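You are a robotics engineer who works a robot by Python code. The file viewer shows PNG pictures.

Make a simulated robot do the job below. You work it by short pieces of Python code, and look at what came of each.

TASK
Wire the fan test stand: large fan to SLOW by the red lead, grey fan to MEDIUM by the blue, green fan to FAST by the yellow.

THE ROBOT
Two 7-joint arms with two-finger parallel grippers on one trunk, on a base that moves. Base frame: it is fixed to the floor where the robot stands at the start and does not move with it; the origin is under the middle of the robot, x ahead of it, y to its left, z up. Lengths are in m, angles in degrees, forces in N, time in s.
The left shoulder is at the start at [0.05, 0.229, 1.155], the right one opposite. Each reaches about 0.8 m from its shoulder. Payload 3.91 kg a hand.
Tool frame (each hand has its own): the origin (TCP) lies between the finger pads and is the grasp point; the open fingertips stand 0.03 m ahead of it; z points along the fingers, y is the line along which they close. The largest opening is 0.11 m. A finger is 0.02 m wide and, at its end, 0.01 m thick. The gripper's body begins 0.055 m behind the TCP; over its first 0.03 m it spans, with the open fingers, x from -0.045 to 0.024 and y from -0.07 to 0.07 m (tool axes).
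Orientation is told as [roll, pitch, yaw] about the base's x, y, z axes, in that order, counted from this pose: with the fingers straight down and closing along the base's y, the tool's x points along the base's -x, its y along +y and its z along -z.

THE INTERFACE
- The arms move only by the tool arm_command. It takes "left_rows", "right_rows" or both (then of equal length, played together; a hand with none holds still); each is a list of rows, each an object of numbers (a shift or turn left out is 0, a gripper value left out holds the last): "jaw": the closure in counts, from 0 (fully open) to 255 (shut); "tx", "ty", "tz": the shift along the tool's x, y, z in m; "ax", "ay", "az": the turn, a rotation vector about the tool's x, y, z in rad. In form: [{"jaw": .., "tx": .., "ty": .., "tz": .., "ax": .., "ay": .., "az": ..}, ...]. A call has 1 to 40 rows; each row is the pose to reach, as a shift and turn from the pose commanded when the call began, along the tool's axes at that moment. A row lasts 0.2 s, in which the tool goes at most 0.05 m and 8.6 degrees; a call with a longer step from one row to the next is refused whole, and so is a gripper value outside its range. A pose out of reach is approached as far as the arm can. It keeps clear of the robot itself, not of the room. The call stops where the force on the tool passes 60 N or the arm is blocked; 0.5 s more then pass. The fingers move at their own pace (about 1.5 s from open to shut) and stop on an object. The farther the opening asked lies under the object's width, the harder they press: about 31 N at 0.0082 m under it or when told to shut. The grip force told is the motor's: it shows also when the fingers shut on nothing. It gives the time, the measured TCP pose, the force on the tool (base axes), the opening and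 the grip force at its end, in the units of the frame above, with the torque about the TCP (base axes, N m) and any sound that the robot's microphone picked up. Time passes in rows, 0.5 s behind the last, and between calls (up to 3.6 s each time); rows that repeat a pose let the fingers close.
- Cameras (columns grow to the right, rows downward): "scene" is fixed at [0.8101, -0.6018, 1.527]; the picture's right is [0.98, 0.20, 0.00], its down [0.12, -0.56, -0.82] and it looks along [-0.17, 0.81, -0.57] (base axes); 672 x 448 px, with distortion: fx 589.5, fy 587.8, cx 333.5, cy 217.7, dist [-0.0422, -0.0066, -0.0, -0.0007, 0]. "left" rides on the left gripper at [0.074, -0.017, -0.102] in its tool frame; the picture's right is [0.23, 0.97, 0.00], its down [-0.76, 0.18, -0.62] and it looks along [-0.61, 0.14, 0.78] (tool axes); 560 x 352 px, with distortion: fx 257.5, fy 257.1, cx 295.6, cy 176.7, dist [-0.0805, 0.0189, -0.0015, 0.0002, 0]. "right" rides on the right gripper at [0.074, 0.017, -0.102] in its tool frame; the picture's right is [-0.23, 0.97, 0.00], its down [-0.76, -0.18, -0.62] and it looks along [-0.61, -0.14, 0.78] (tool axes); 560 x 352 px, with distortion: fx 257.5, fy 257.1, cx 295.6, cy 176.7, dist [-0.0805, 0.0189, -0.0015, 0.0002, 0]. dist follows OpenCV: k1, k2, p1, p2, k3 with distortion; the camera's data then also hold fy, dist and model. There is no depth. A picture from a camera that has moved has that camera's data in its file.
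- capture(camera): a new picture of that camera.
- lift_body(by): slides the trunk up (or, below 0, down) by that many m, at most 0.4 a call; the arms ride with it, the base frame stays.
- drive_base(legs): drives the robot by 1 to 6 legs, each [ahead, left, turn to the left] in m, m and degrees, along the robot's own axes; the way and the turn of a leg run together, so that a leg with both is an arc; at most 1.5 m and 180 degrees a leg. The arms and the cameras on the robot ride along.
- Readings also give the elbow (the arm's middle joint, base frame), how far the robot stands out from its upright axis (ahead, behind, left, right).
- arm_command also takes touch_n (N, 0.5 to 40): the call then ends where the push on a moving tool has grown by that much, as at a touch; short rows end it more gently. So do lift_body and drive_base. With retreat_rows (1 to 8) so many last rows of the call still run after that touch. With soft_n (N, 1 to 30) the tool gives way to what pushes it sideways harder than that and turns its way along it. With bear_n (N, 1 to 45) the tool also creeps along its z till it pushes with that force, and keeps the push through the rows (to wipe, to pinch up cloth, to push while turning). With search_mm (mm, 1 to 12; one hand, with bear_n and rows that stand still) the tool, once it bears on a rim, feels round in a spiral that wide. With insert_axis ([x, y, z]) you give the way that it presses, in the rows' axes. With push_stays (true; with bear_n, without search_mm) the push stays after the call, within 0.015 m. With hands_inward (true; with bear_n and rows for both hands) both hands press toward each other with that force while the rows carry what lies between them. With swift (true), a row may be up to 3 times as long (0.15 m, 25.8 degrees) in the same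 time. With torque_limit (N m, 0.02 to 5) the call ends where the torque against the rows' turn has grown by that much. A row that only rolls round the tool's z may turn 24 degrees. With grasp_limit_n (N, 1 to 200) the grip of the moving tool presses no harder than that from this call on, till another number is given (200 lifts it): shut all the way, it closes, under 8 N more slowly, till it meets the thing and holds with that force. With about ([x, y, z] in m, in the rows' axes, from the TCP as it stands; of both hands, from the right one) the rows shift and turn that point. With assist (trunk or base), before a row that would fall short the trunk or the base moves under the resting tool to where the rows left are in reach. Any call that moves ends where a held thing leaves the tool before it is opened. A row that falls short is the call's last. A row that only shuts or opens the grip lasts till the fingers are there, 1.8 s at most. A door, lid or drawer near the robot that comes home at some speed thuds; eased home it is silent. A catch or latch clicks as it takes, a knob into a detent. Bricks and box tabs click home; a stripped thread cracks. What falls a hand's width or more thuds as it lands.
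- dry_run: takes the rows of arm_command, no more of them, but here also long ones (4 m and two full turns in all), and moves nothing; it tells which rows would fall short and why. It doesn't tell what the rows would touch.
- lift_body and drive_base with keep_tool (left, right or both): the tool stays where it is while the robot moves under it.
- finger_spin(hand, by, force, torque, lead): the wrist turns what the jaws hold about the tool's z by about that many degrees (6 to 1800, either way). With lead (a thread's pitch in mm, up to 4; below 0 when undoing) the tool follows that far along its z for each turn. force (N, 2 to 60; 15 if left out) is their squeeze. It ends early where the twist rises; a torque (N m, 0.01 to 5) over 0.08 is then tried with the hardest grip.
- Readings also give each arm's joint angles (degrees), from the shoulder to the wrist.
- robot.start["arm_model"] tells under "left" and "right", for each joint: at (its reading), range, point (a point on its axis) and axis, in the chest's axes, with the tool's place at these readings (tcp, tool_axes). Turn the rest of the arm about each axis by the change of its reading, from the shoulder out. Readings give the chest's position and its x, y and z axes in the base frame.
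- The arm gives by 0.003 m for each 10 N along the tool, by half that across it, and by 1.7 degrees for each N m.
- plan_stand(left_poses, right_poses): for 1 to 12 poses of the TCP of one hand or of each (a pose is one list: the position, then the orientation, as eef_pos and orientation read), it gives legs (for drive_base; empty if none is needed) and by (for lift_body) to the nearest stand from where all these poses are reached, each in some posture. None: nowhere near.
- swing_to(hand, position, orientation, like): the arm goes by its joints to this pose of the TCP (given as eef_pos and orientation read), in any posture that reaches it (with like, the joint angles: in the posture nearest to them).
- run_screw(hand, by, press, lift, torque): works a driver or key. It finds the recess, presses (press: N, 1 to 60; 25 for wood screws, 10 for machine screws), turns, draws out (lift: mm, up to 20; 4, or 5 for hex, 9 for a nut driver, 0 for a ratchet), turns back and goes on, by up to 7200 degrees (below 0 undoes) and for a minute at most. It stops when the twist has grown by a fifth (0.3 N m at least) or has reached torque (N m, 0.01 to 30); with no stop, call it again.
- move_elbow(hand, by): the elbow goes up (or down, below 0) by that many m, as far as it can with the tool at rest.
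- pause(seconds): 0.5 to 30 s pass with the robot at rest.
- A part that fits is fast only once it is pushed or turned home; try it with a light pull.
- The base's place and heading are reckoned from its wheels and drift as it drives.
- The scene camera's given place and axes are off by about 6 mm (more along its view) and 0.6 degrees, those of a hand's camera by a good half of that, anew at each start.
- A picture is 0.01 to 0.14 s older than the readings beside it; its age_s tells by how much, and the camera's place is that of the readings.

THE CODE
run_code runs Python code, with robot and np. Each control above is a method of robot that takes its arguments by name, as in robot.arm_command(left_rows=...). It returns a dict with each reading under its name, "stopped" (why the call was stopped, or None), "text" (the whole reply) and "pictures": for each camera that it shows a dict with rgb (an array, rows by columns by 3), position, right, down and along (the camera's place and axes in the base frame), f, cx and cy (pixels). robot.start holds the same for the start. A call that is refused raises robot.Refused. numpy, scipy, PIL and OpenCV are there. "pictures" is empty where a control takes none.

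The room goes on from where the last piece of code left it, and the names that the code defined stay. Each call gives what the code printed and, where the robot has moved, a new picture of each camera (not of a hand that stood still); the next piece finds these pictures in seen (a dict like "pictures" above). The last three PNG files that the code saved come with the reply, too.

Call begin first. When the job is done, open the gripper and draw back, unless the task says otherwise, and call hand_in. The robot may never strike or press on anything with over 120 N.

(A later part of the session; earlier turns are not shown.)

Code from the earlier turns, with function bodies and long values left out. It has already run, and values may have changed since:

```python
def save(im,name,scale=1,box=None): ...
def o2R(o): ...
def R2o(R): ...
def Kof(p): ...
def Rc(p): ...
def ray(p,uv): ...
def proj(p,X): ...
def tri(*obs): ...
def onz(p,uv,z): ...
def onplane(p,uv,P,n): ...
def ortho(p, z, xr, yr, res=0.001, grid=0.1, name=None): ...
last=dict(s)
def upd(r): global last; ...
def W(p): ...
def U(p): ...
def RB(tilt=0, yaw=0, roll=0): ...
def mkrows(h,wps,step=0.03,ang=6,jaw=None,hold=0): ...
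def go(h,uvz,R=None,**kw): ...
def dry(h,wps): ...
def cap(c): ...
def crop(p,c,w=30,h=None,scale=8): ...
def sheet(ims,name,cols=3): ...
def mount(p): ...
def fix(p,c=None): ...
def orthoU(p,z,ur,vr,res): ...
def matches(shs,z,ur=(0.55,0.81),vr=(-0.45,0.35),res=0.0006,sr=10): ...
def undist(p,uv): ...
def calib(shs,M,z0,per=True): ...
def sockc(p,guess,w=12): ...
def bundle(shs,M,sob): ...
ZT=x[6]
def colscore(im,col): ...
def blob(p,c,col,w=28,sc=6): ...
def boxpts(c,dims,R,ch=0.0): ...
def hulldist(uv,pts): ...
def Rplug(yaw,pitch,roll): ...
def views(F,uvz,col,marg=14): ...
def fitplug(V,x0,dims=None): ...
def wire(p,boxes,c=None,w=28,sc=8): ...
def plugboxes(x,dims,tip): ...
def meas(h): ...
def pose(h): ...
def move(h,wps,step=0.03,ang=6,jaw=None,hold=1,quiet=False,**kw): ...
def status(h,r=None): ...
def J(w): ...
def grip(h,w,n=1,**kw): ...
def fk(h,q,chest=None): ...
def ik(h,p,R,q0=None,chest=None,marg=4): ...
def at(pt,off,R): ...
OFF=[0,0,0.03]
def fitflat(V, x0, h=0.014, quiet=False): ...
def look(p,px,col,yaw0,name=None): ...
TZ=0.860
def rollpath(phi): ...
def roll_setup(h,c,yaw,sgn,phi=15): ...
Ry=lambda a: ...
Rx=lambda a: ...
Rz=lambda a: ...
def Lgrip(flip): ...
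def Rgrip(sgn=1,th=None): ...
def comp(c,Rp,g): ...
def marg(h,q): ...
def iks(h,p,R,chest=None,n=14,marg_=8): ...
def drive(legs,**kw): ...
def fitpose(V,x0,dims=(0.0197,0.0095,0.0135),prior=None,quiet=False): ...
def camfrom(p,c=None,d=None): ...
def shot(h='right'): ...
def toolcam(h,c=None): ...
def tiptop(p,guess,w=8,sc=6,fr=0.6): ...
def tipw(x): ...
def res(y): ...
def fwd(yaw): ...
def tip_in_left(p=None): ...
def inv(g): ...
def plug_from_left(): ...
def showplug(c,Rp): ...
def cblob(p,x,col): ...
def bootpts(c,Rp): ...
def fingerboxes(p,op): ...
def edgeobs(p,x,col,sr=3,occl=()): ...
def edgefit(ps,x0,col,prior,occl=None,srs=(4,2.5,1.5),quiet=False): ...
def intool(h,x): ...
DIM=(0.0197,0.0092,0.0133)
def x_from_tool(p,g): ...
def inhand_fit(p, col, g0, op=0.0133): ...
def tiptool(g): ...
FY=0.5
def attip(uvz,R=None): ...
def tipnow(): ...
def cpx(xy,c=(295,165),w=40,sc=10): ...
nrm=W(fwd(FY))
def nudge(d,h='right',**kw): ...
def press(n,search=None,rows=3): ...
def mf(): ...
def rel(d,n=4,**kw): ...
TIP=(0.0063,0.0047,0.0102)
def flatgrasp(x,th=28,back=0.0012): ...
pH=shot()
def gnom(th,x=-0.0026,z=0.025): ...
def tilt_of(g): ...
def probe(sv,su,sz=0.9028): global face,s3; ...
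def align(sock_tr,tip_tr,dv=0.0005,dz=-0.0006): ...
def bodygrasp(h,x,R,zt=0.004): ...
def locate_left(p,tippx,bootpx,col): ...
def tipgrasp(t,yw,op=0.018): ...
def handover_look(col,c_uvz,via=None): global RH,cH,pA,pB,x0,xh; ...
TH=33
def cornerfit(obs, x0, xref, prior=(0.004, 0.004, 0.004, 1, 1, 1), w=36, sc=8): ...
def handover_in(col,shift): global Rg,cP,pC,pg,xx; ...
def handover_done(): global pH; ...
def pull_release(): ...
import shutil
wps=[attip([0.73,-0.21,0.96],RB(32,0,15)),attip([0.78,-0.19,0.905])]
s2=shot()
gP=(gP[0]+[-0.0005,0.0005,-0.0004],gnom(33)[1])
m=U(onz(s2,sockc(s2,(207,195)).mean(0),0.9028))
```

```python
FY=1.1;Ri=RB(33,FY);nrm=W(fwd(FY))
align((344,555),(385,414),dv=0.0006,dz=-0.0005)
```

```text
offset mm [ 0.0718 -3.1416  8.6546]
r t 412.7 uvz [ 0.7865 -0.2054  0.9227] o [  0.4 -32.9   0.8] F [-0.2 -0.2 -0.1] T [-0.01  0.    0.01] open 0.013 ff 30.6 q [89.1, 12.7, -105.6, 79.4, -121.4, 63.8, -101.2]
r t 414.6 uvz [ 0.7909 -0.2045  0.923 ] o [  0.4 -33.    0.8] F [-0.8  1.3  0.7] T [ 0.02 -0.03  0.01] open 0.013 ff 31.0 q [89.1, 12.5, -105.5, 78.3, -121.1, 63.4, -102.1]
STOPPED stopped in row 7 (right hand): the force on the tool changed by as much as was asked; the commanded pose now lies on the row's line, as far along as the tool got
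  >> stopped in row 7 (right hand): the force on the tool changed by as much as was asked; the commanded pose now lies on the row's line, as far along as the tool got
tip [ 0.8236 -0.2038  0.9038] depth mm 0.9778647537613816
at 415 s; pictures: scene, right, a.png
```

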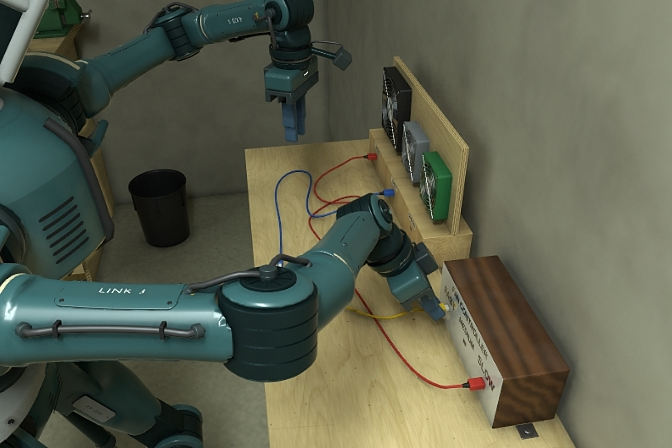

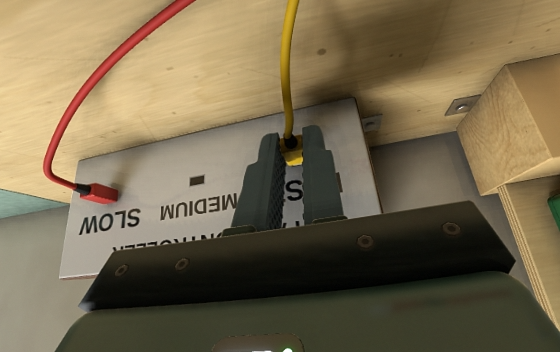

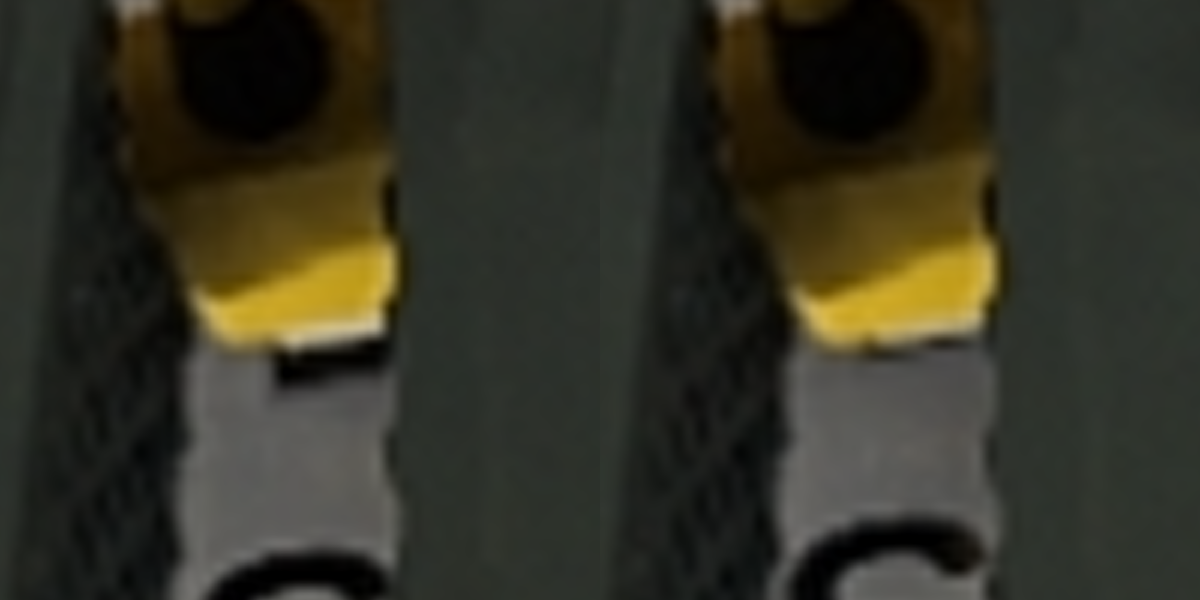

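```python
r=press(12,1.5)
if 'snap' in r['text']:
    a,b=pull_release()
    sheet([crop(a,(295,155),30,30,8),crop(b,(295,155),30,30,8),crop(cap('scene'),(442,310),30,30,8)],'a.png',3)
    go('right',[0.68,-0.06,0.99],RB(0,0),jaw=0);p=shot();save(p,'b.png',2)
```

```text
r t 418.0 uvz [ 0.7979 -0.2054  0.9242] o [  0.  -30.8   1.2] F [-3.4 -0.7  0.9] T [0.01 0.02 0.02] open 0.013 ff 30.7 q [89.0, 11.3, -104.7, 74.5, -117.4, 63.7, -106.5]
STOPPED stopped in row 3 (right hand): it sank and bears again, or is held from two sides; the commanded pose is now the measured one
  >> the right tool went since the first touch: [0.0055, 0.0024, 0.0011]
  >> heard: snap
  >> stopped in row 3 (right hand): it sank and bears again, or is held from two sides; the commanded pose is now the measured one
tip [ 0.8298 -0.2047  0.9037] depth mm 7.2
[-2.6 -0.5  1.8] [ 0.7979 -0.2053  0.9242] None []
[-3.  -0.9  1.5] [ 0.7979 -0.2053  0.9242] None []
[-0.2 -0.5  1.9] [ 0.7978 -0.2053  0.9241] None []
[ 0.7 -0.1  2.3] [ 0.7978 -0.2053  0.9241] None []
[ 0.3 -0.3  2.2] [ 0.7978 -0.2053  0.9241] None []
[ 2.6 -0.   2.4] [ 0.7978 -0.2053  0.924 ] None []
held True
[ 0.5 -0.2  2.8] [ 0.7978 -0.2053  0.9241] None []
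[-1.7 -0.2  2.6] [ 0.7979 -0.2054  0.9241] None []
[-4.1 -0.7  3.1] [ 0.7979 -0.2054  0.9242] None []
[-0.  -0.3  2.6] [ 0.7978 -0.2053  0.9241] None []
r t 427.6 uvz [ 0.7966 -0.2052  0.9214] o [ -0.1 -30.9   1.4] F [-0.4 -0.4 -0.5] T [0.01 0.01 0.  ] open 0.0299 ff 0.1 q [88.9, 11.3, -104.9, 74.8, -117.8, 63.5, -106.1]
r t 430.7 uvz [ 0.7421 -0.2251  0.9833] o [  0.2 -14.6  -0.1] F [-0.2 -0.2 -0.1] T [ 0.01 -0.    0.03] open 0.0696 ff 0.0 q [94.9, 16.6, -97.9, 81.1, -97.7, 78.2, -113.2]
r t 432.5 uvz [ 0.6803 -0.06    0.99  ] o [-0.2  0.  -0.1] F [-0.2 -0.2 -0.7] T [-0.   -0.01  0.02] open 0.1099 ff 0.0 q [92.8, -13.5, -92.9, 52.2, -85.8, 89.0, -113.5]
at 432 s; pictures: scene, right, a.png, b.png
```

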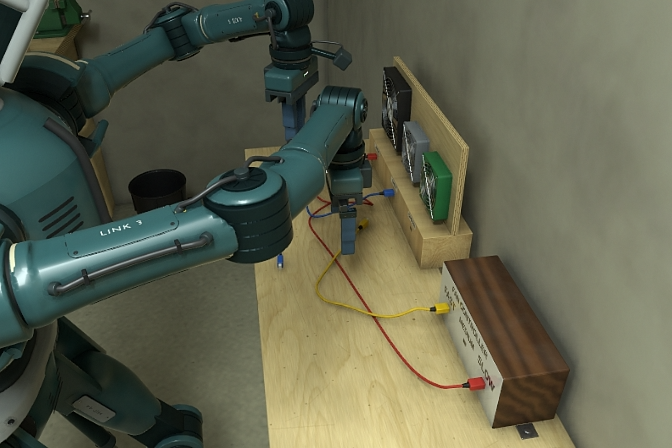

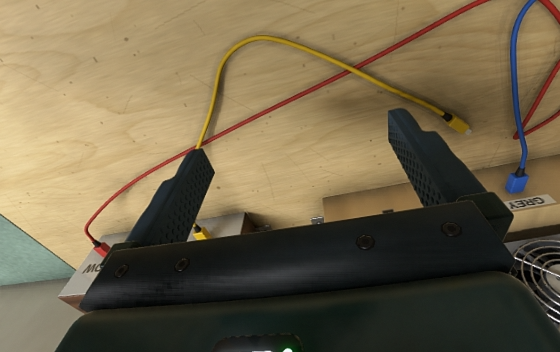

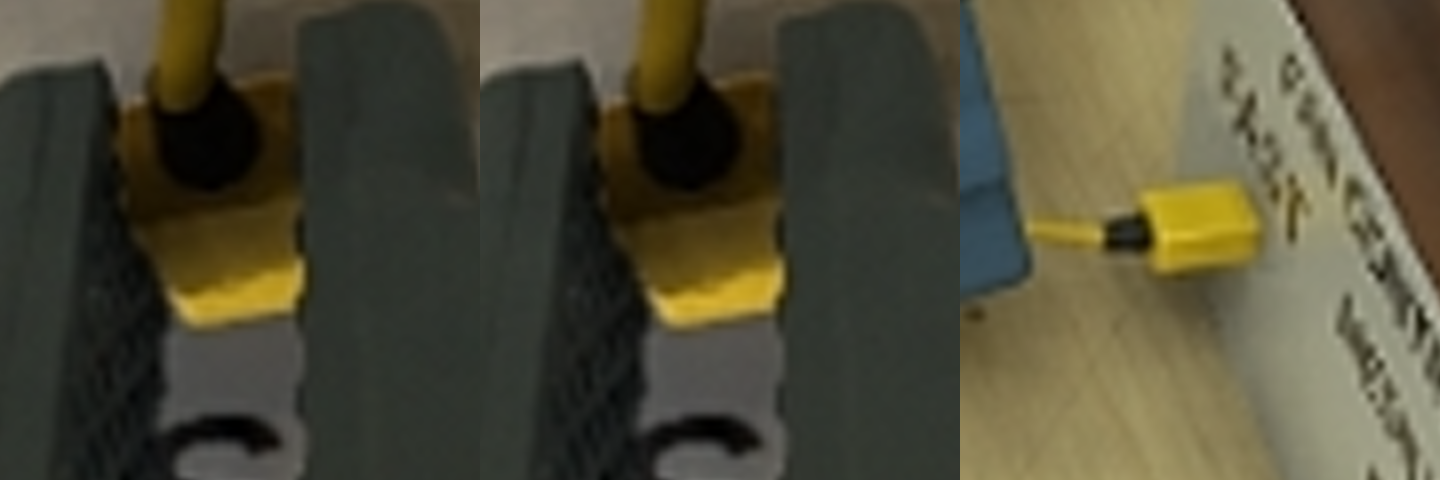

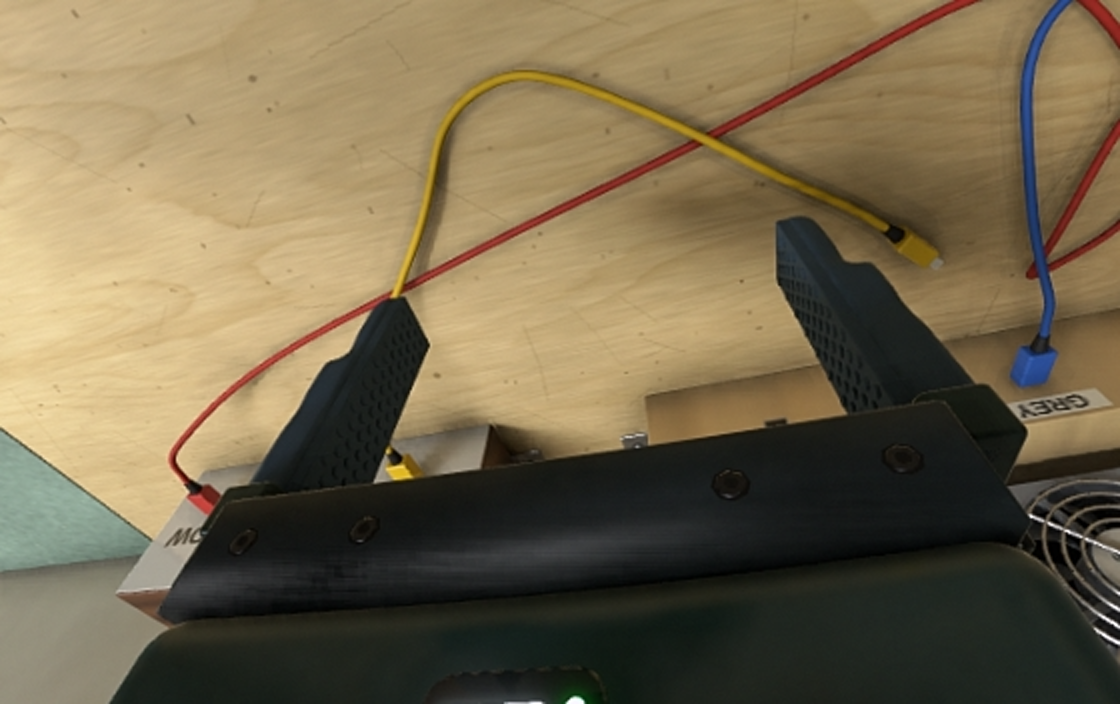

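```python
g=U(onz(p,(458,124.5),0.8675));b_=U(onz(p,(430,108),0.866));print(g,np.degrees(np.arctan2(*(g-b_)[[1,0]])))
go('right',[0.66,-0.12,1.02],RB(10,10),quiet=True)
drive([[0.0,0.22,0]])
wps=[(W([g[0]-0.005,g[1]-0.005,0.93]),RB(12,40))];dry('right',wps);move('right',wps,jaw=J(0.045))
p=shot();save(p,'a.png',3,(180,30,420,230))
```

```text
[0.7479 0.0894 0.8675] 51.49147063701089
stopped None base [0.1881 0.0225 0.    ] 21.8 chest [0.1906 0.0247 1.1725]
every row is in reach
r t 438.1 uvz [0.7418 0.0871 0.9303] o [  0.  -11.9  40.2] F [-0.5  0.3 -0.3] T [-0.04 -0.04  0.02] open 0.0445 ff 0.1 q [86.9, 2.5, -96.2, 63.0, -94.4, 71.9, -157.5]
at 438 s; pictures: scene, right, left, a.png
```

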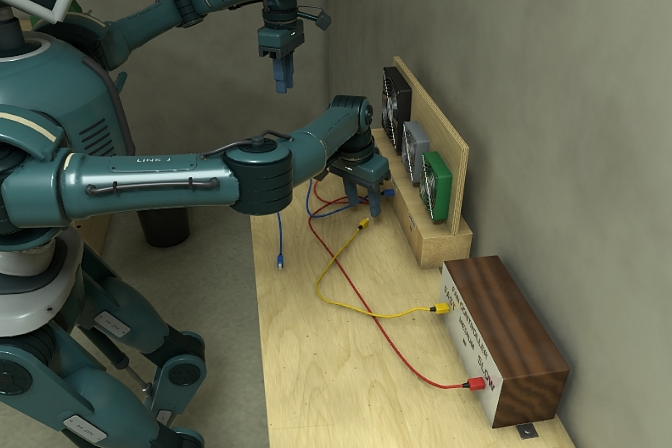

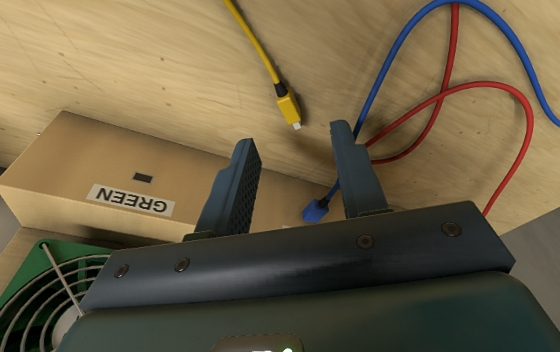

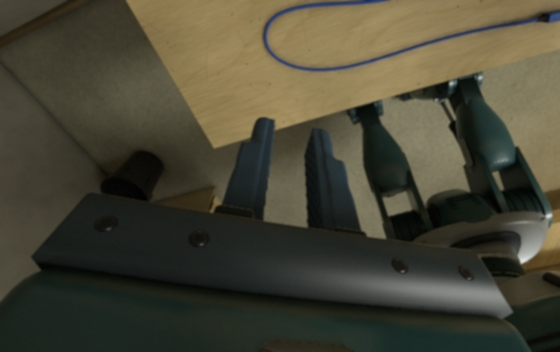

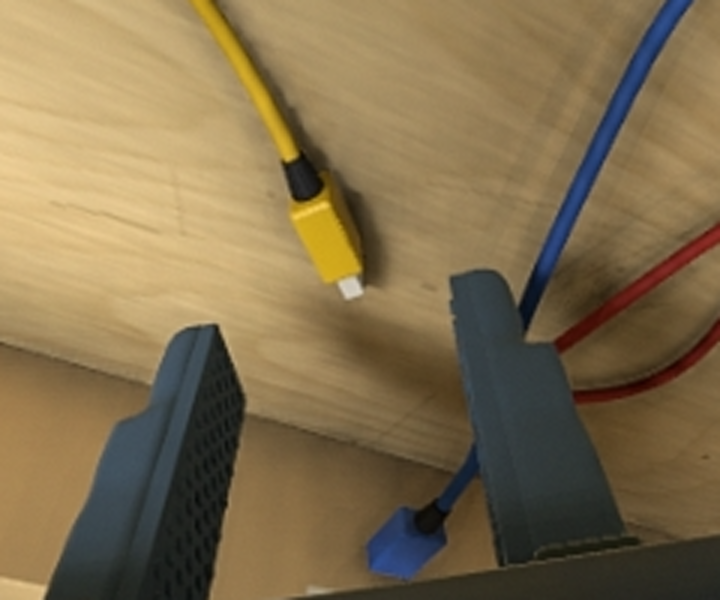

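```python
g=U(onz(p,(288.5,107),0.8675));xB=edgefit([p],[*g,53,0,0],'yellow',[0.003,0.003,0.0003,8,0.5,0.5],srs=(4,2.5,1.5))
save(wire(p,plugboxes(xB,DIM,TIP),w=30),'a.png')
print('GREEN',U(onz(p,sockc(p,(143,177),w=16).mean(0),0.9028)))
RA=RB(12,min(xB[3],47));dry('right',[(at([xB[0],xB[1],TZ+0.005],OFF,RA),RA)])
ok=bodygrasp('right',xB,RA,0.005);assert ok and 0.008<last['right_opening']<0.011
R=RB(12,25);tg=at([0.685,0.0,TZ+0.005],OFF,R)
wps=[(pose('right')[0]+W([-0.005,-0.005,0.025]),RA),(tg+[0,0,0.03],R),(tg+[0,0,0.006],R)];dry('right',wps);move('right',wps,step=0.01,ang=4)
move('right',[(tg-[0,0,0.003],R)],step=0.001,touch_n=2.5,hold=0)
grip('right',0.03);nudge([0,0,0.035],step=0.012);p=shot();save(p,'b.png',2)
```

```text
edgefit pts [64] med 0.63 [ 0.7469  0.0865  0.8674 47.9911  0.0303 -0.5347]
GREEN [0.8191 0.0096 0.9028]
every row is in reach
r t 440.6 uvz [0.7435 0.0805 0.8941] o [ -0.2 -12.   47.1] F [-0.1  0.4 -0.1] T [0.   0.01 0.01] open 0.0253 ff 0.1 q [83.3, 2.8, -97.3, 61.2, -95.2, 68.5, -166.4]
r t 442.0 uvz [0.7434 0.0805 0.8939] o [ -0.2 -11.9  47.1] F [-0.1  0.1 -0.2] T [-0.02  0.05  0.01] open 0.0092 ff 17.9 q [83.3, 2.7, -97.3, 61.2, -95.2, 68.5, -166.4]
every row is in reach
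r t 445.8 uvz [ 0.6793 -0.0019  0.9   ] o [  0.2 -11.9  25.2] F [ 0.3 -0.2  0.3] T [-0.01 -0.03  0.03] open 0.0091 ff 21.0 q [86.2, 21.8, -100.6, 93.1, -103.6, 70.4, -129.6]
r t 448.0 uvz [ 0.6798 -0.0024  0.8953] o [  0.1 -11.9  25.2] F [0.1 0.3 0.3] T [0.   0.01 0.01] open 0.0091 ff 21.1 q [85.7, 21.6, -100.8, 92.7, -104.0, 69.9, -129.7]
STOPPED stopped in row 9 (right hand): the force on the tool changed by as much as was asked; the commanded pose now lies on the row's line, as far along as the tool got
  >> stopped in row 9 (right hand): the force on the tool changed by as much as was asked; the commanded pose now lies on the row's line, as far along as the tool got
r t 448.8 uvz [ 0.6797 -0.0023  0.8952] o [  0.1 -11.9  25.2] F [ 0.4 -0.1  0.4] T [-0.02  0.04 -0.03] open 0.0297 ff 0.1 q [85.7, 21.6, -100.8, 92.8, -104.0, 69.9, -129.6]
r t 449.8 uvz [ 0.6797 -0.0024  0.9308] o [  0.1 -12.   25.2] F [-0.3 -0.7  0.4] T [0.01 0.05 0.05] open 0.0297 ff 0.0 q [88.9, 22.4, -98.7, 94.4, -100.9, 73.1, -130.0]
at 450 s; pictures: scene, right, a.png, b.png
```

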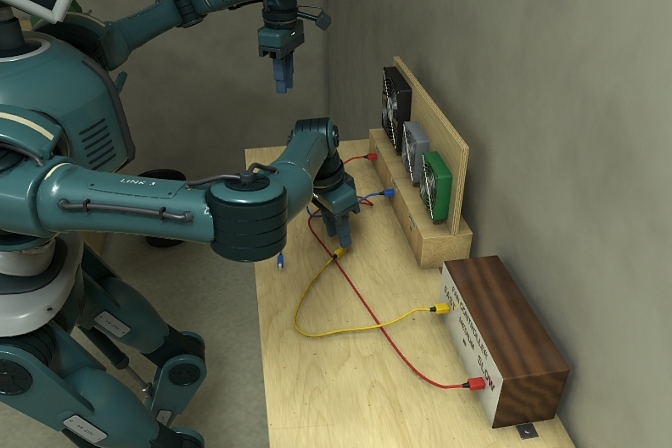

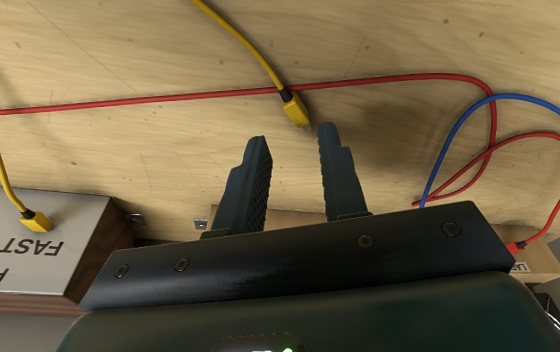

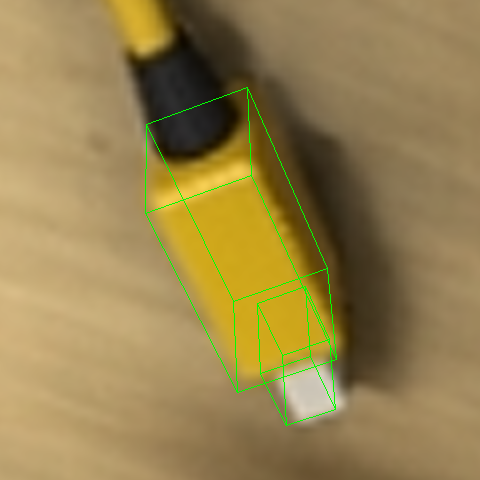

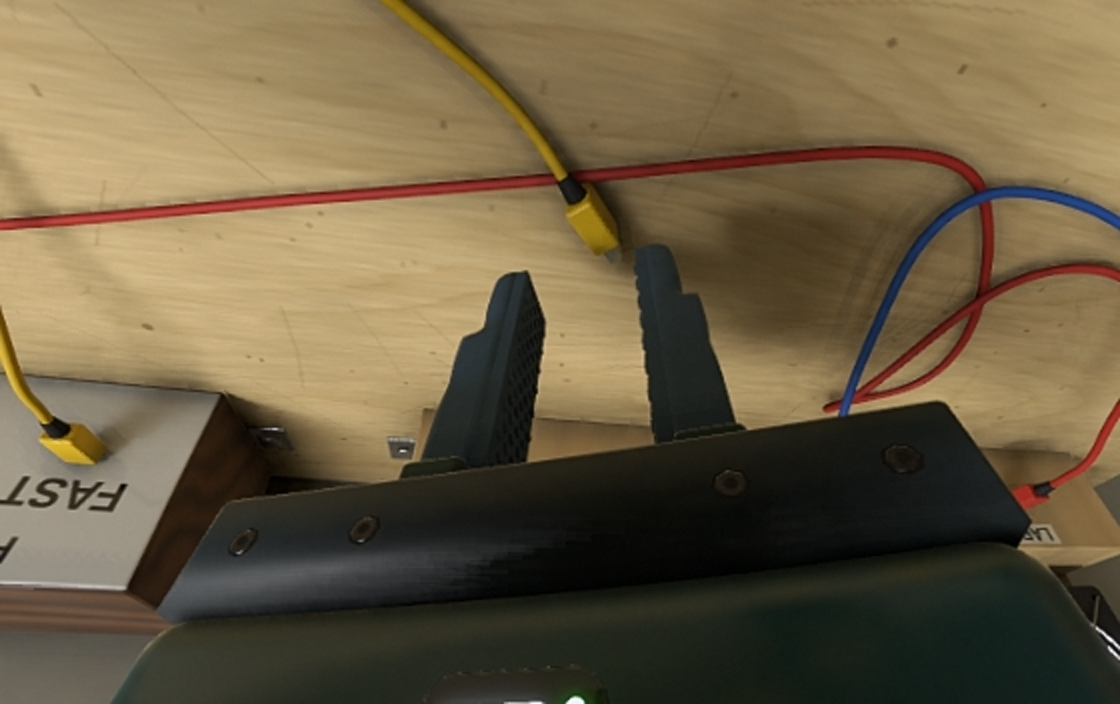

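```python
g=U(onz(p,(297,111),0.8675));print(g)
go('right',[0.66,-0.12,1.0],RB(20,10),quiet=True);go('right',[0.62,-0.32,1.05],RB(25,0),quiet=True)
T=g+fwd(42)*0.021
wps=[(W([0.68,0.08,1.0]),RB(0,200)),(W([T[0],T[1],0.925]),RB(0,222))];dry('left',wps);move('left',wps,jaw=J(0.05))
p=shot('left');save(p,'a.png',3,(170,20,450,230))
```

```text
[0.6862 0.0039 0.8675]
every row is in reach
l t 456.5 uvz [0.7011 0.0166 0.9236] o [  -0.2    0.1 -138.1] F [0.1 0.1 0.5] T [-0.01 -0.04  0.02] open 0.05 ff 0.1 q [82.9, 5.5, -90.2, 68.2, -96.3, 86.7, 103.8]
at 456 s; pictures: scene, right, left, a.png
```

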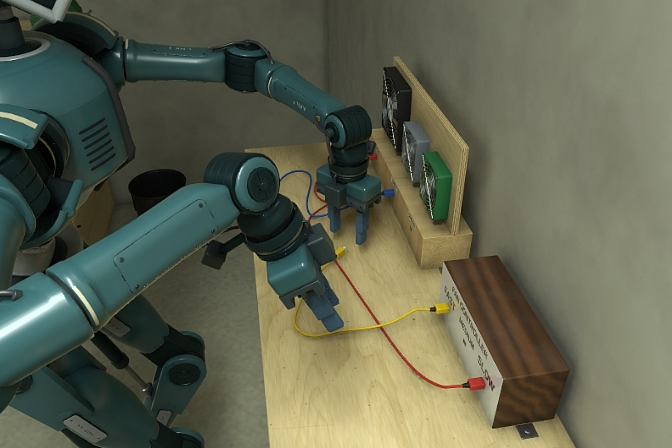

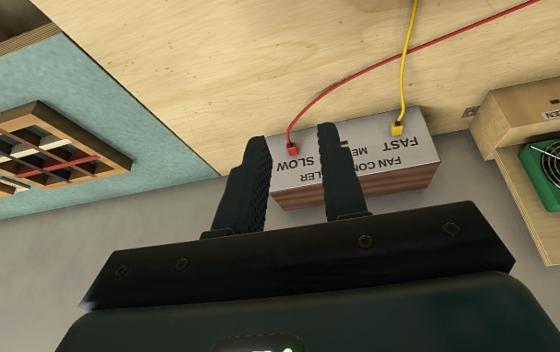

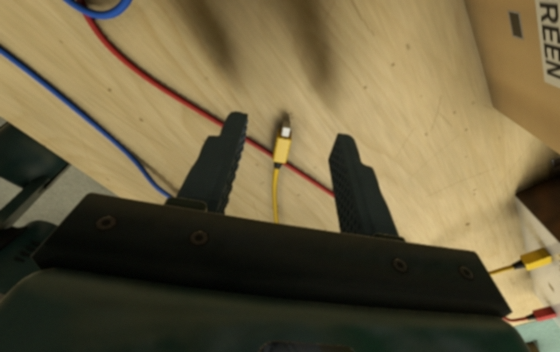

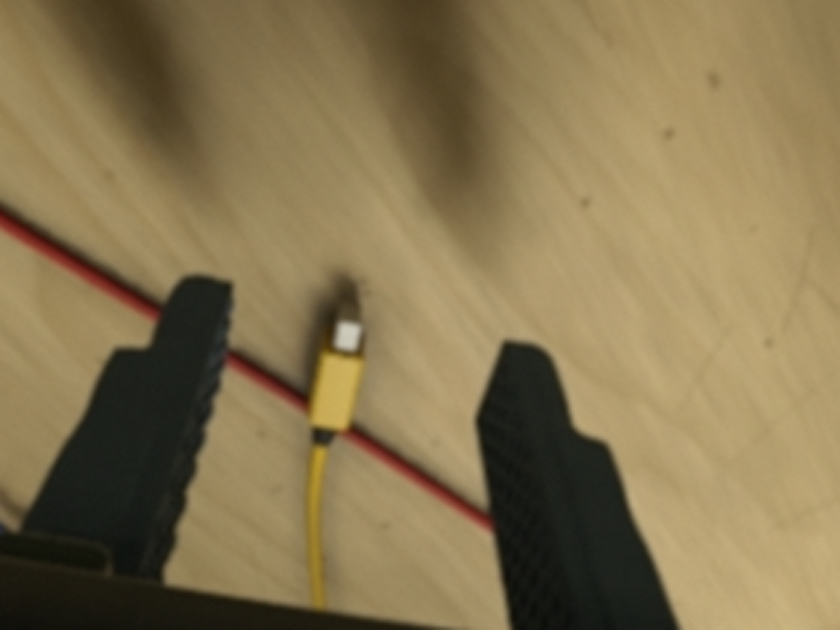

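```python
t,yw,x=locate_left(p,(285.5,131.5),(276.5,167.5),'yellow')
shutil.copy('a.png','b.png')
op=tipgrasp(t,yw)
if 0.003<op<0.0055: nudge([0,0,0.05],'left',step=0.01)
```

```text
tip [0.6935 0.0122 0.8722] yaw 41.690716561751564 c [0.6838 0.0036 0.8722]
edgefit pts [16] med 0.13 [ 0.6834  0.004   0.8675 40.2842 -0.      0.0009]
l t 460.9 uvz [0.6997 0.0175 0.8894] o [   0.     0.  -138.5] F [ 0.1 -0.4  0.6] T [ 0.04 -0.   -0.03] open 0.0176 ff 0.3 q [79.8, 5.5, -91.9, 67.5, -98.3, 83.4, 103.2]
STOPPED stopped in row 8 (left hand): the force on the tool changed by as much as was asked; the commanded pose now lies on the row's line, as far along as the tool got
  >> stopped in row 8 (left hand): the force on the tool changed by as much as was asked; the commanded pose now lies on the row's line, as far along as the tool got
l t 462.6 uvz [0.7003 0.0183 0.8897] o [   0.1   -0.1 -138. ] F [ 0.6 -0.6  0.4] T [-0.02  0.01  0.  ] open 0.0037 ff 30.9 q [79.9, 5.7, -91.8, 67.7, -98.2, 83.6, 103.7]
l t 464.2 uvz [0.7004 0.017  0.9413] o [   0.1   -0.1 -138. ] F [-0.1  0.8  0.1] T [-0.   -0.01  0.  ] open 0.0037 ff 30.5 q [84.3, 6.5, -89.1, 70.1, -95.3, 88.2, 104.8]
at 464 s; pictures: scene, left, b.png, a.png
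```

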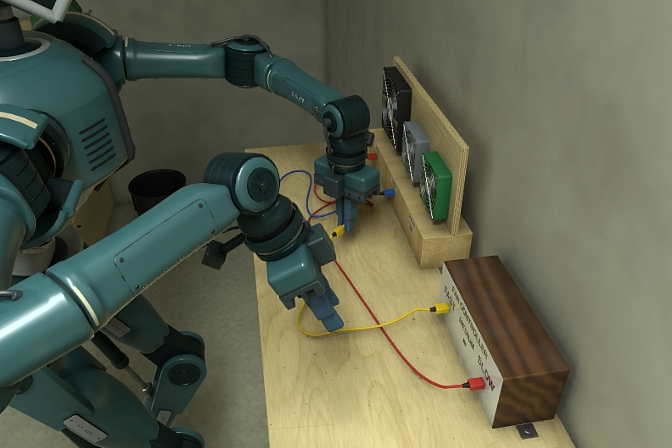

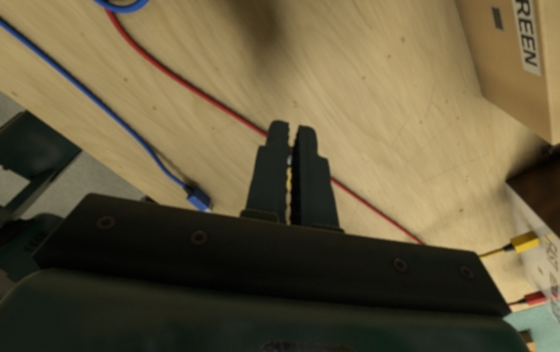

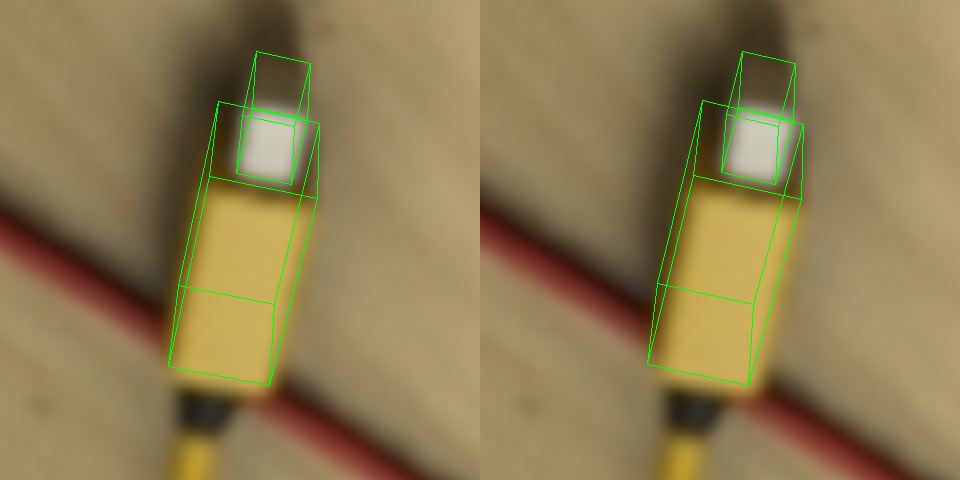

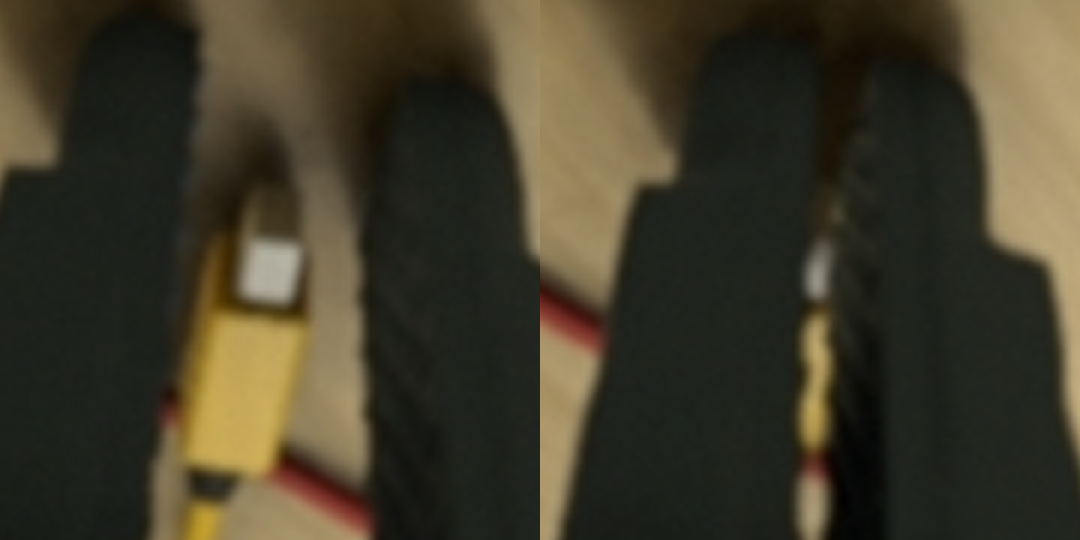

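```python
handover_look('yellow',[0.672,-0.01,0.97])
```

```text
every row is in reach
l t 467.4 uvz [0.6916 0.0056 0.9881] o [  45.3    0.1 -179.9] F [-0.1  0.5 -0.1] T [-0.01  0.01 -0.01] open 0.0037 ff 31.1 q [70.2, 25.4, -70.5, 86.2, -81.7, 62.1, 50.7]
every row is in reach
r t 470.9 uvz [ 0.6538 -0.0524  1.0116] o [ 46.  -10.7 -10.8] F [ 0.4 -0.4 -0.8] T [-0.01 -0.02  0.  ] open 0.0399 ff 0.0 q [85.8, 53.9, -91.7, 115.0, -86.8, 39.9, -115.3]
r t 471.8 uvz [ 0.6372 -0.0423  1.0015] o [ 49.9 -22.8 -24.9] F [ 0.   0.  -0.6] T [ 0.01 -0.   -0.01] open 0.0399 ff 0.1 q [83.0, 54.2, -95.0, 128.7, -136.7, 40.6, -70.9]
edgefit pts [71, 71] med 0.44 [  0.6713  -0.0109   0.9728   0.8905  -1.3799 -43.4109]
shift in plug frame mm [-0.2501 -2.15    1.4113]
at 472 s; pictures: scene, right, left, a.png
```

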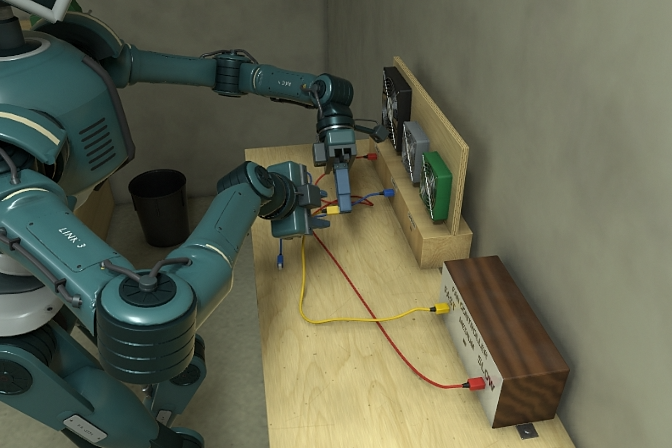

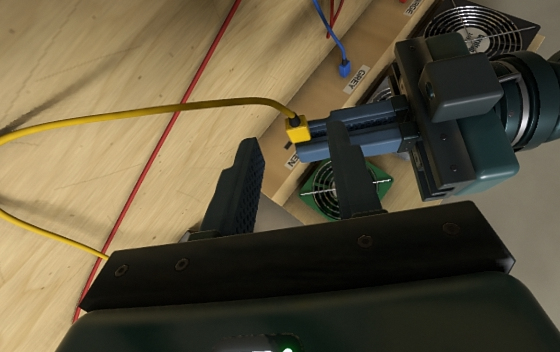

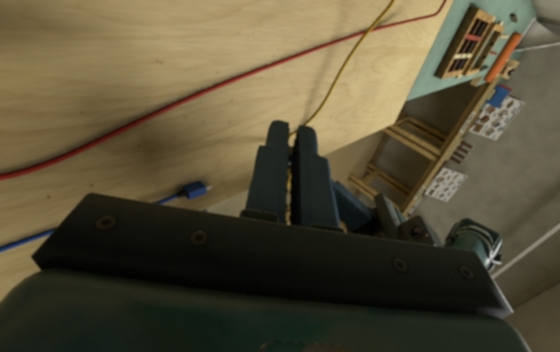

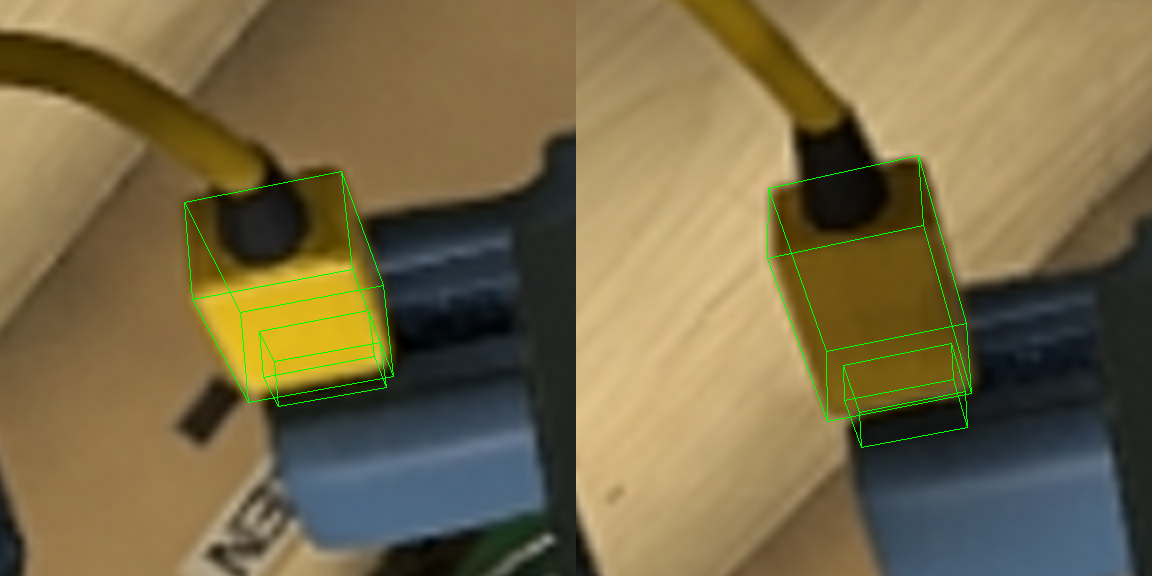

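```python
handover_in('yellow',[0.0,-0.0017,0.0012])
```

```text
r t 474.3 uvz [ 0.6551 -0.0235  0.9844] o [ 49.9 -22.7 -24.7] F [-0.3 -0.1 -0.1] T [ 0.01 -0.04  0.  ] open 0.0283 ff 0.0 q [80.5, 49.2, -94.8, 123.6, -139.3, 40.1, -70.1]
at 474 s; pictures: scene, right, a.png
```

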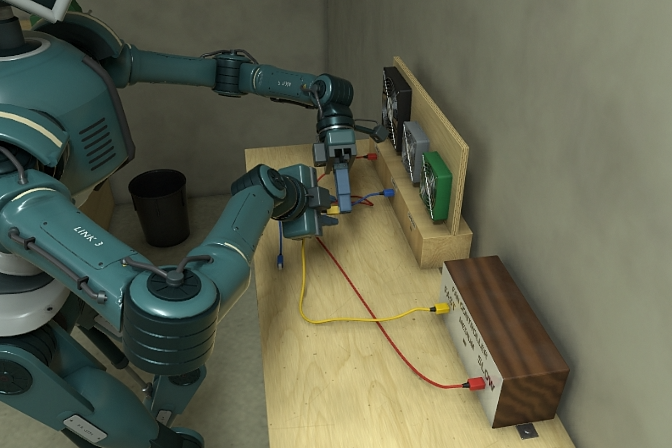

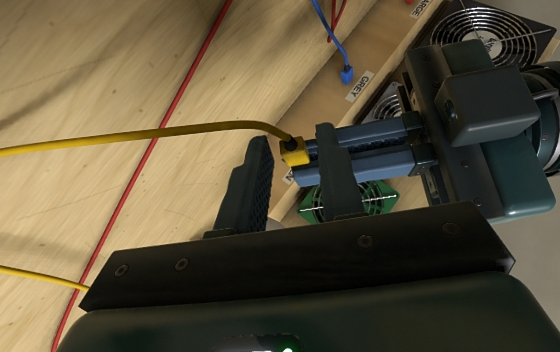

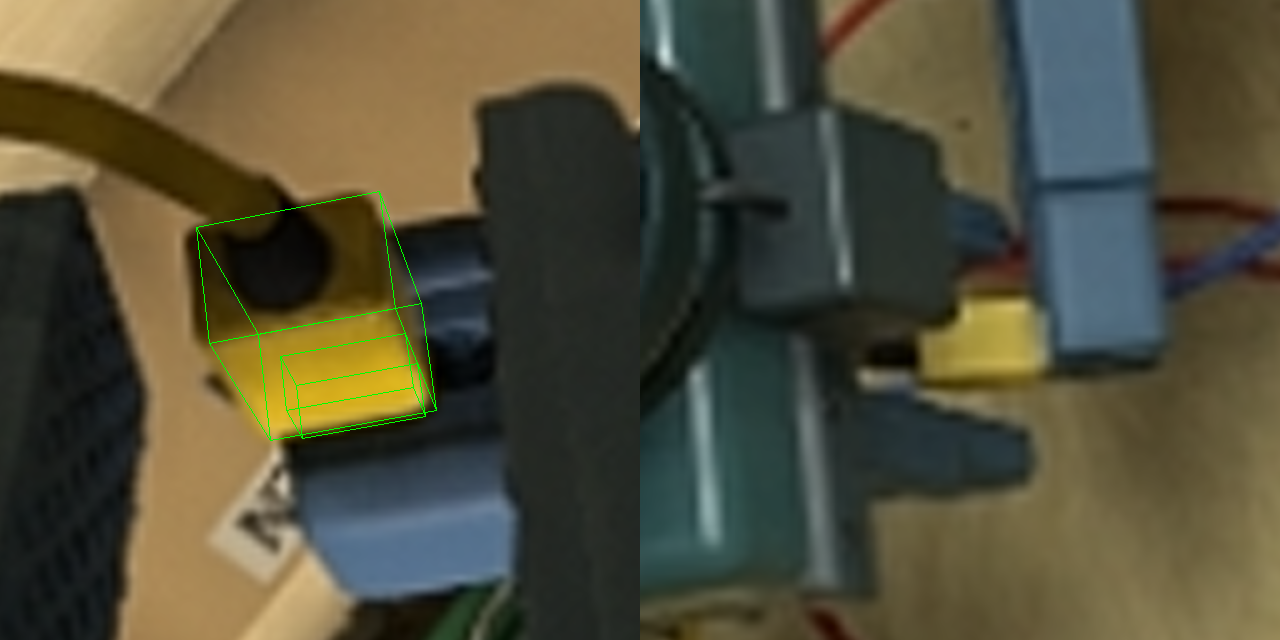

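```python
handover_done()
FY=0.7;nrm=W(fwd(FY))
gP=(inv(Rgrip(th=TH))[0]+[0.0,0,0.0],gnom(32)[1]);Ri=RB(32,FY)
save(wire(pH,plugboxes(x_from_tool(pH,gP),DIM,TIP),c=(295,150),w=30,sc=14),'b.png')
wps=[(W([0.62,0.30,1.10]),RB(0,150))];dry('left',wps);move('left',wps)
wps=[attip([0.73,0.0,0.96],RB(32,0,15)),attip([0.785,0.012,0.90])];dry('right',wps);move('right',wps,step=0.012,ang=4)
probe(0.0096,0.817);
```

```text
r t 475.3 uvz [ 0.6551 -0.0235  0.9844] o [ 49.9 -22.7 -24.7] F [-0.2 -0.3  0.2] T [0.04 0.02 0.  ] open 0.0132 ff 30.4 q [80.5, 49.2, -94.8, 123.6, -139.3, 40.2, -70.0]
l t 475.3 uvz [0.6917 0.0055 0.988 ] o [  45.1    0.1 -179.7] F [-0.1 -0.2 -0.2] T [0.02 0.   0.05] open 0.0037 ff 31.2 q [70.2, 25.4, -70.5, 86.2, -81.8, 62.1, 50.7]
l t 476.1 uvz [0.6917 0.0055 0.9881] o [  45.1    0.1 -179.7] F [0.3 0.1 0.3] T [-0.02 -0.    0.01] open 0.0201 ff 0.0 q [70.2, 25.4, -70.5, 86.2, -81.8, 62.1, 50.7]
every row is in reach
l t 481.6 uvz [0.6196 0.2996 1.1002] o [ -0.2   0.3 149.9] F [0.3 0.3 0.3] T [ 0.03  0.01 -0.02] open 0.0201 ff 0.0 q [95.6, 56.0, -75.7, 105.1, -82.0, 107.3, 19.7]
every row is in reach
r t 485.1 uvz [0.7532 0.0111 0.9198] o [ -0.2 -32.2   0.7] F [ 0.6 -0.3  0.1] T [-0.02  0.02  0.02] open 0.0132 ff 31.4 q [90.2, 14.6, -107.8, 87.0, -122.7, 65.9, -95.1]
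r t 486.3 uvz [0.7766 0.011  0.9122] o [ -0.1 -32.1   0.8] F [ 0.1 -0.8  0.2] T [ 0.   -0.05  0.  ] open 0.0132 ff 30.8 q [88.9, 12.7, -107.6, 80.2, -121.4, 63.2, -99.4]
r t 489.4 uvz [0.7864 0.0119 0.9133] o [  0.  -32.2   0.7] F [-0.3  0.7 -0.2] T [0.   0.01 0.03] open 0.0132 ff 30.8 q [88.6, 11.8, -107.4, 77.3, -120.6, 62.3, -101.4]
STOPPED stopped in row 13 (right hand): the force on the tool changed by as much as was asked; the commanded pose now lies on the row's line, as far along as the tool got
  >> stopped in row 13 (right hand): the force on the tool changed by as much as was asked; the commanded pose now lies on the row's line, as far along as the tool got
tip [0.819  0.0123 0.8939]
at 489 s; pictures: scene, right, left, b.png, a.png
```

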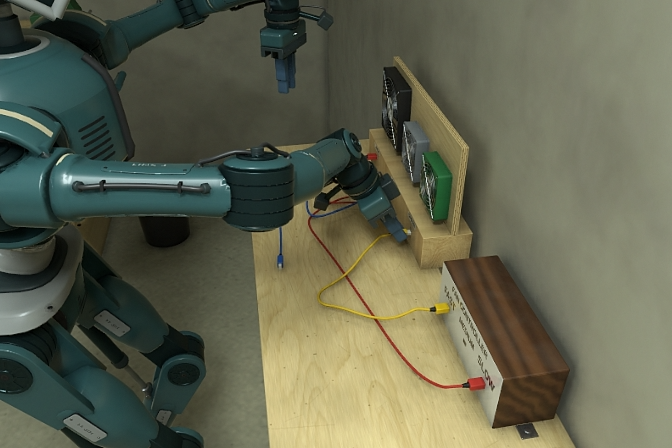

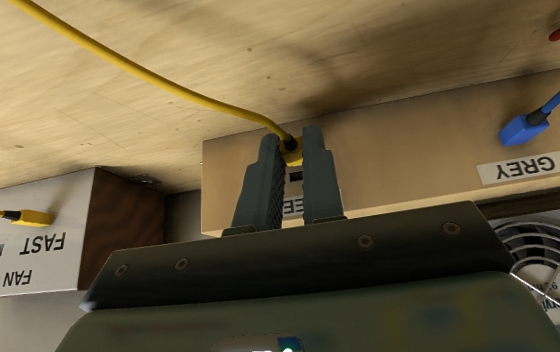

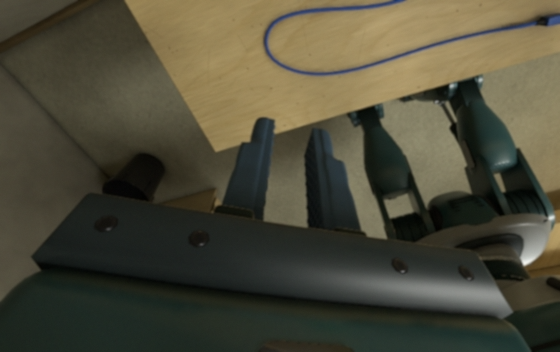

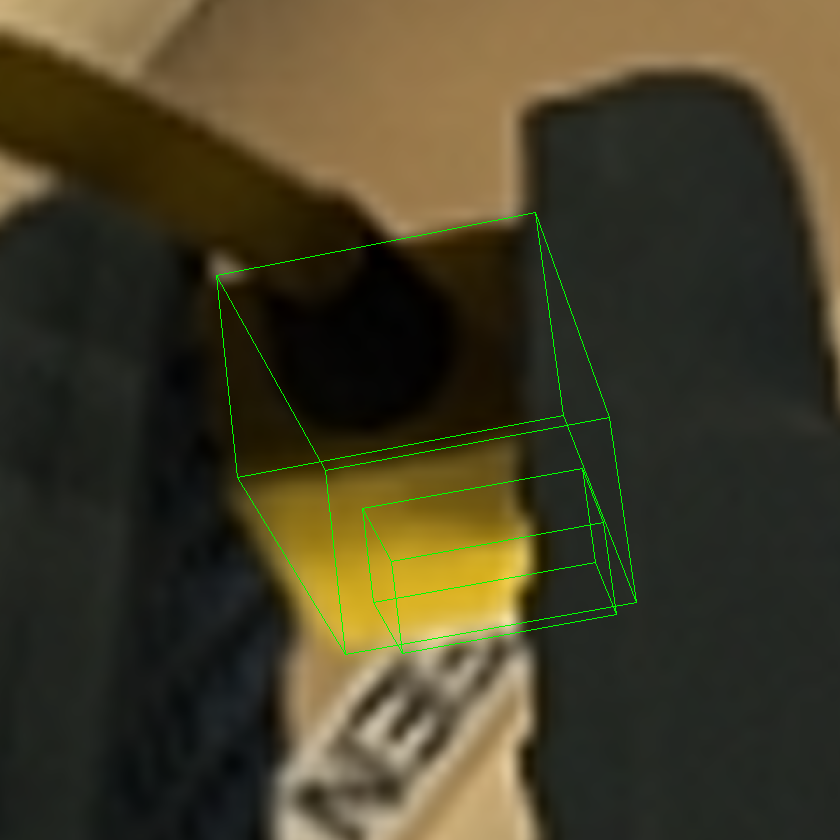

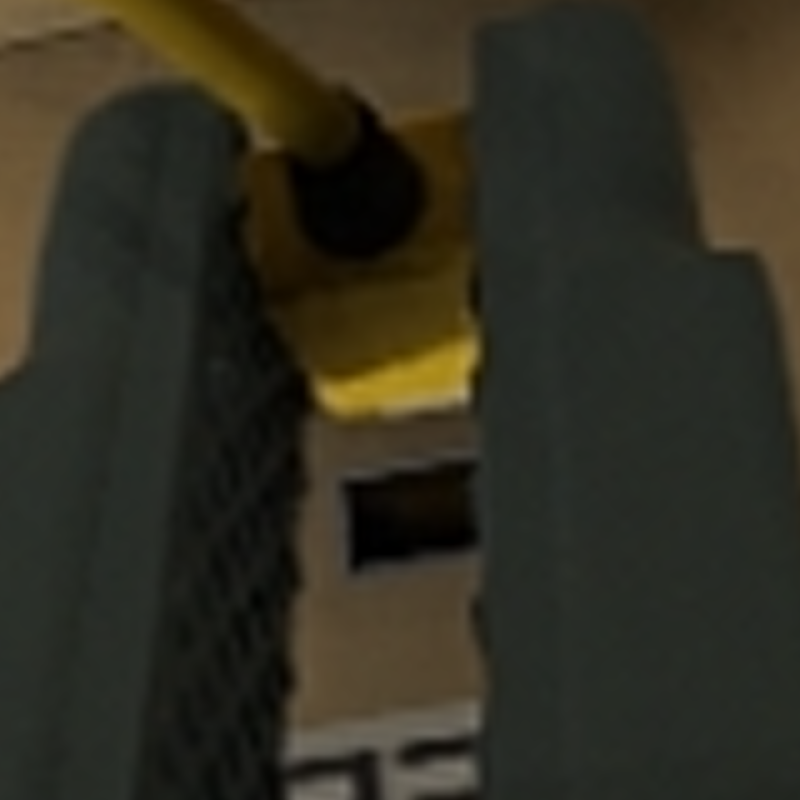

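```python
Ri=RB(33,FY)
align((351,575),(385,419),dv=0.0005,dz=-0.0006)
```

```text
offset mm [ 0.0412 -2.8725  9.6718]
r t 490.7 uvz [0.7836 0.0082 0.9214] o [ -0.3 -32.7   0.8] F [-0.3  0.4 -0.3] T [ 0.01 -0.    0.  ] open 0.0132 ff 31.1 q [89.7, 13.0, -107.2, 79.6, -120.8, 63.2, -100.6]
r t 491.9 uvz [0.7831 0.0102 0.922 ] o [ -0.1 -32.7   0.8] F [-0.3  0.6 -0.1] T [-0.01 -0.06 -0.02] open 0.0132 ff 30.5 q [89.7, 12.8, -107.1, 79.1, -120.7, 63.1, -101.0]
STOPPED stopped in row 4 (right hand): the force on the tool changed by as much as was asked; the commanded pose now lies on the row's line, as far along as the tool got
  >> stopped in row 4 (right hand): the force on the tool changed by as much as was asked; the commanded pose now lies on the row's line, as far along as the tool got
tip [0.8159 0.0106 0.9029] depth mm -3.1335530373339804
at 492 s; pictures: scene, right, a.png
```

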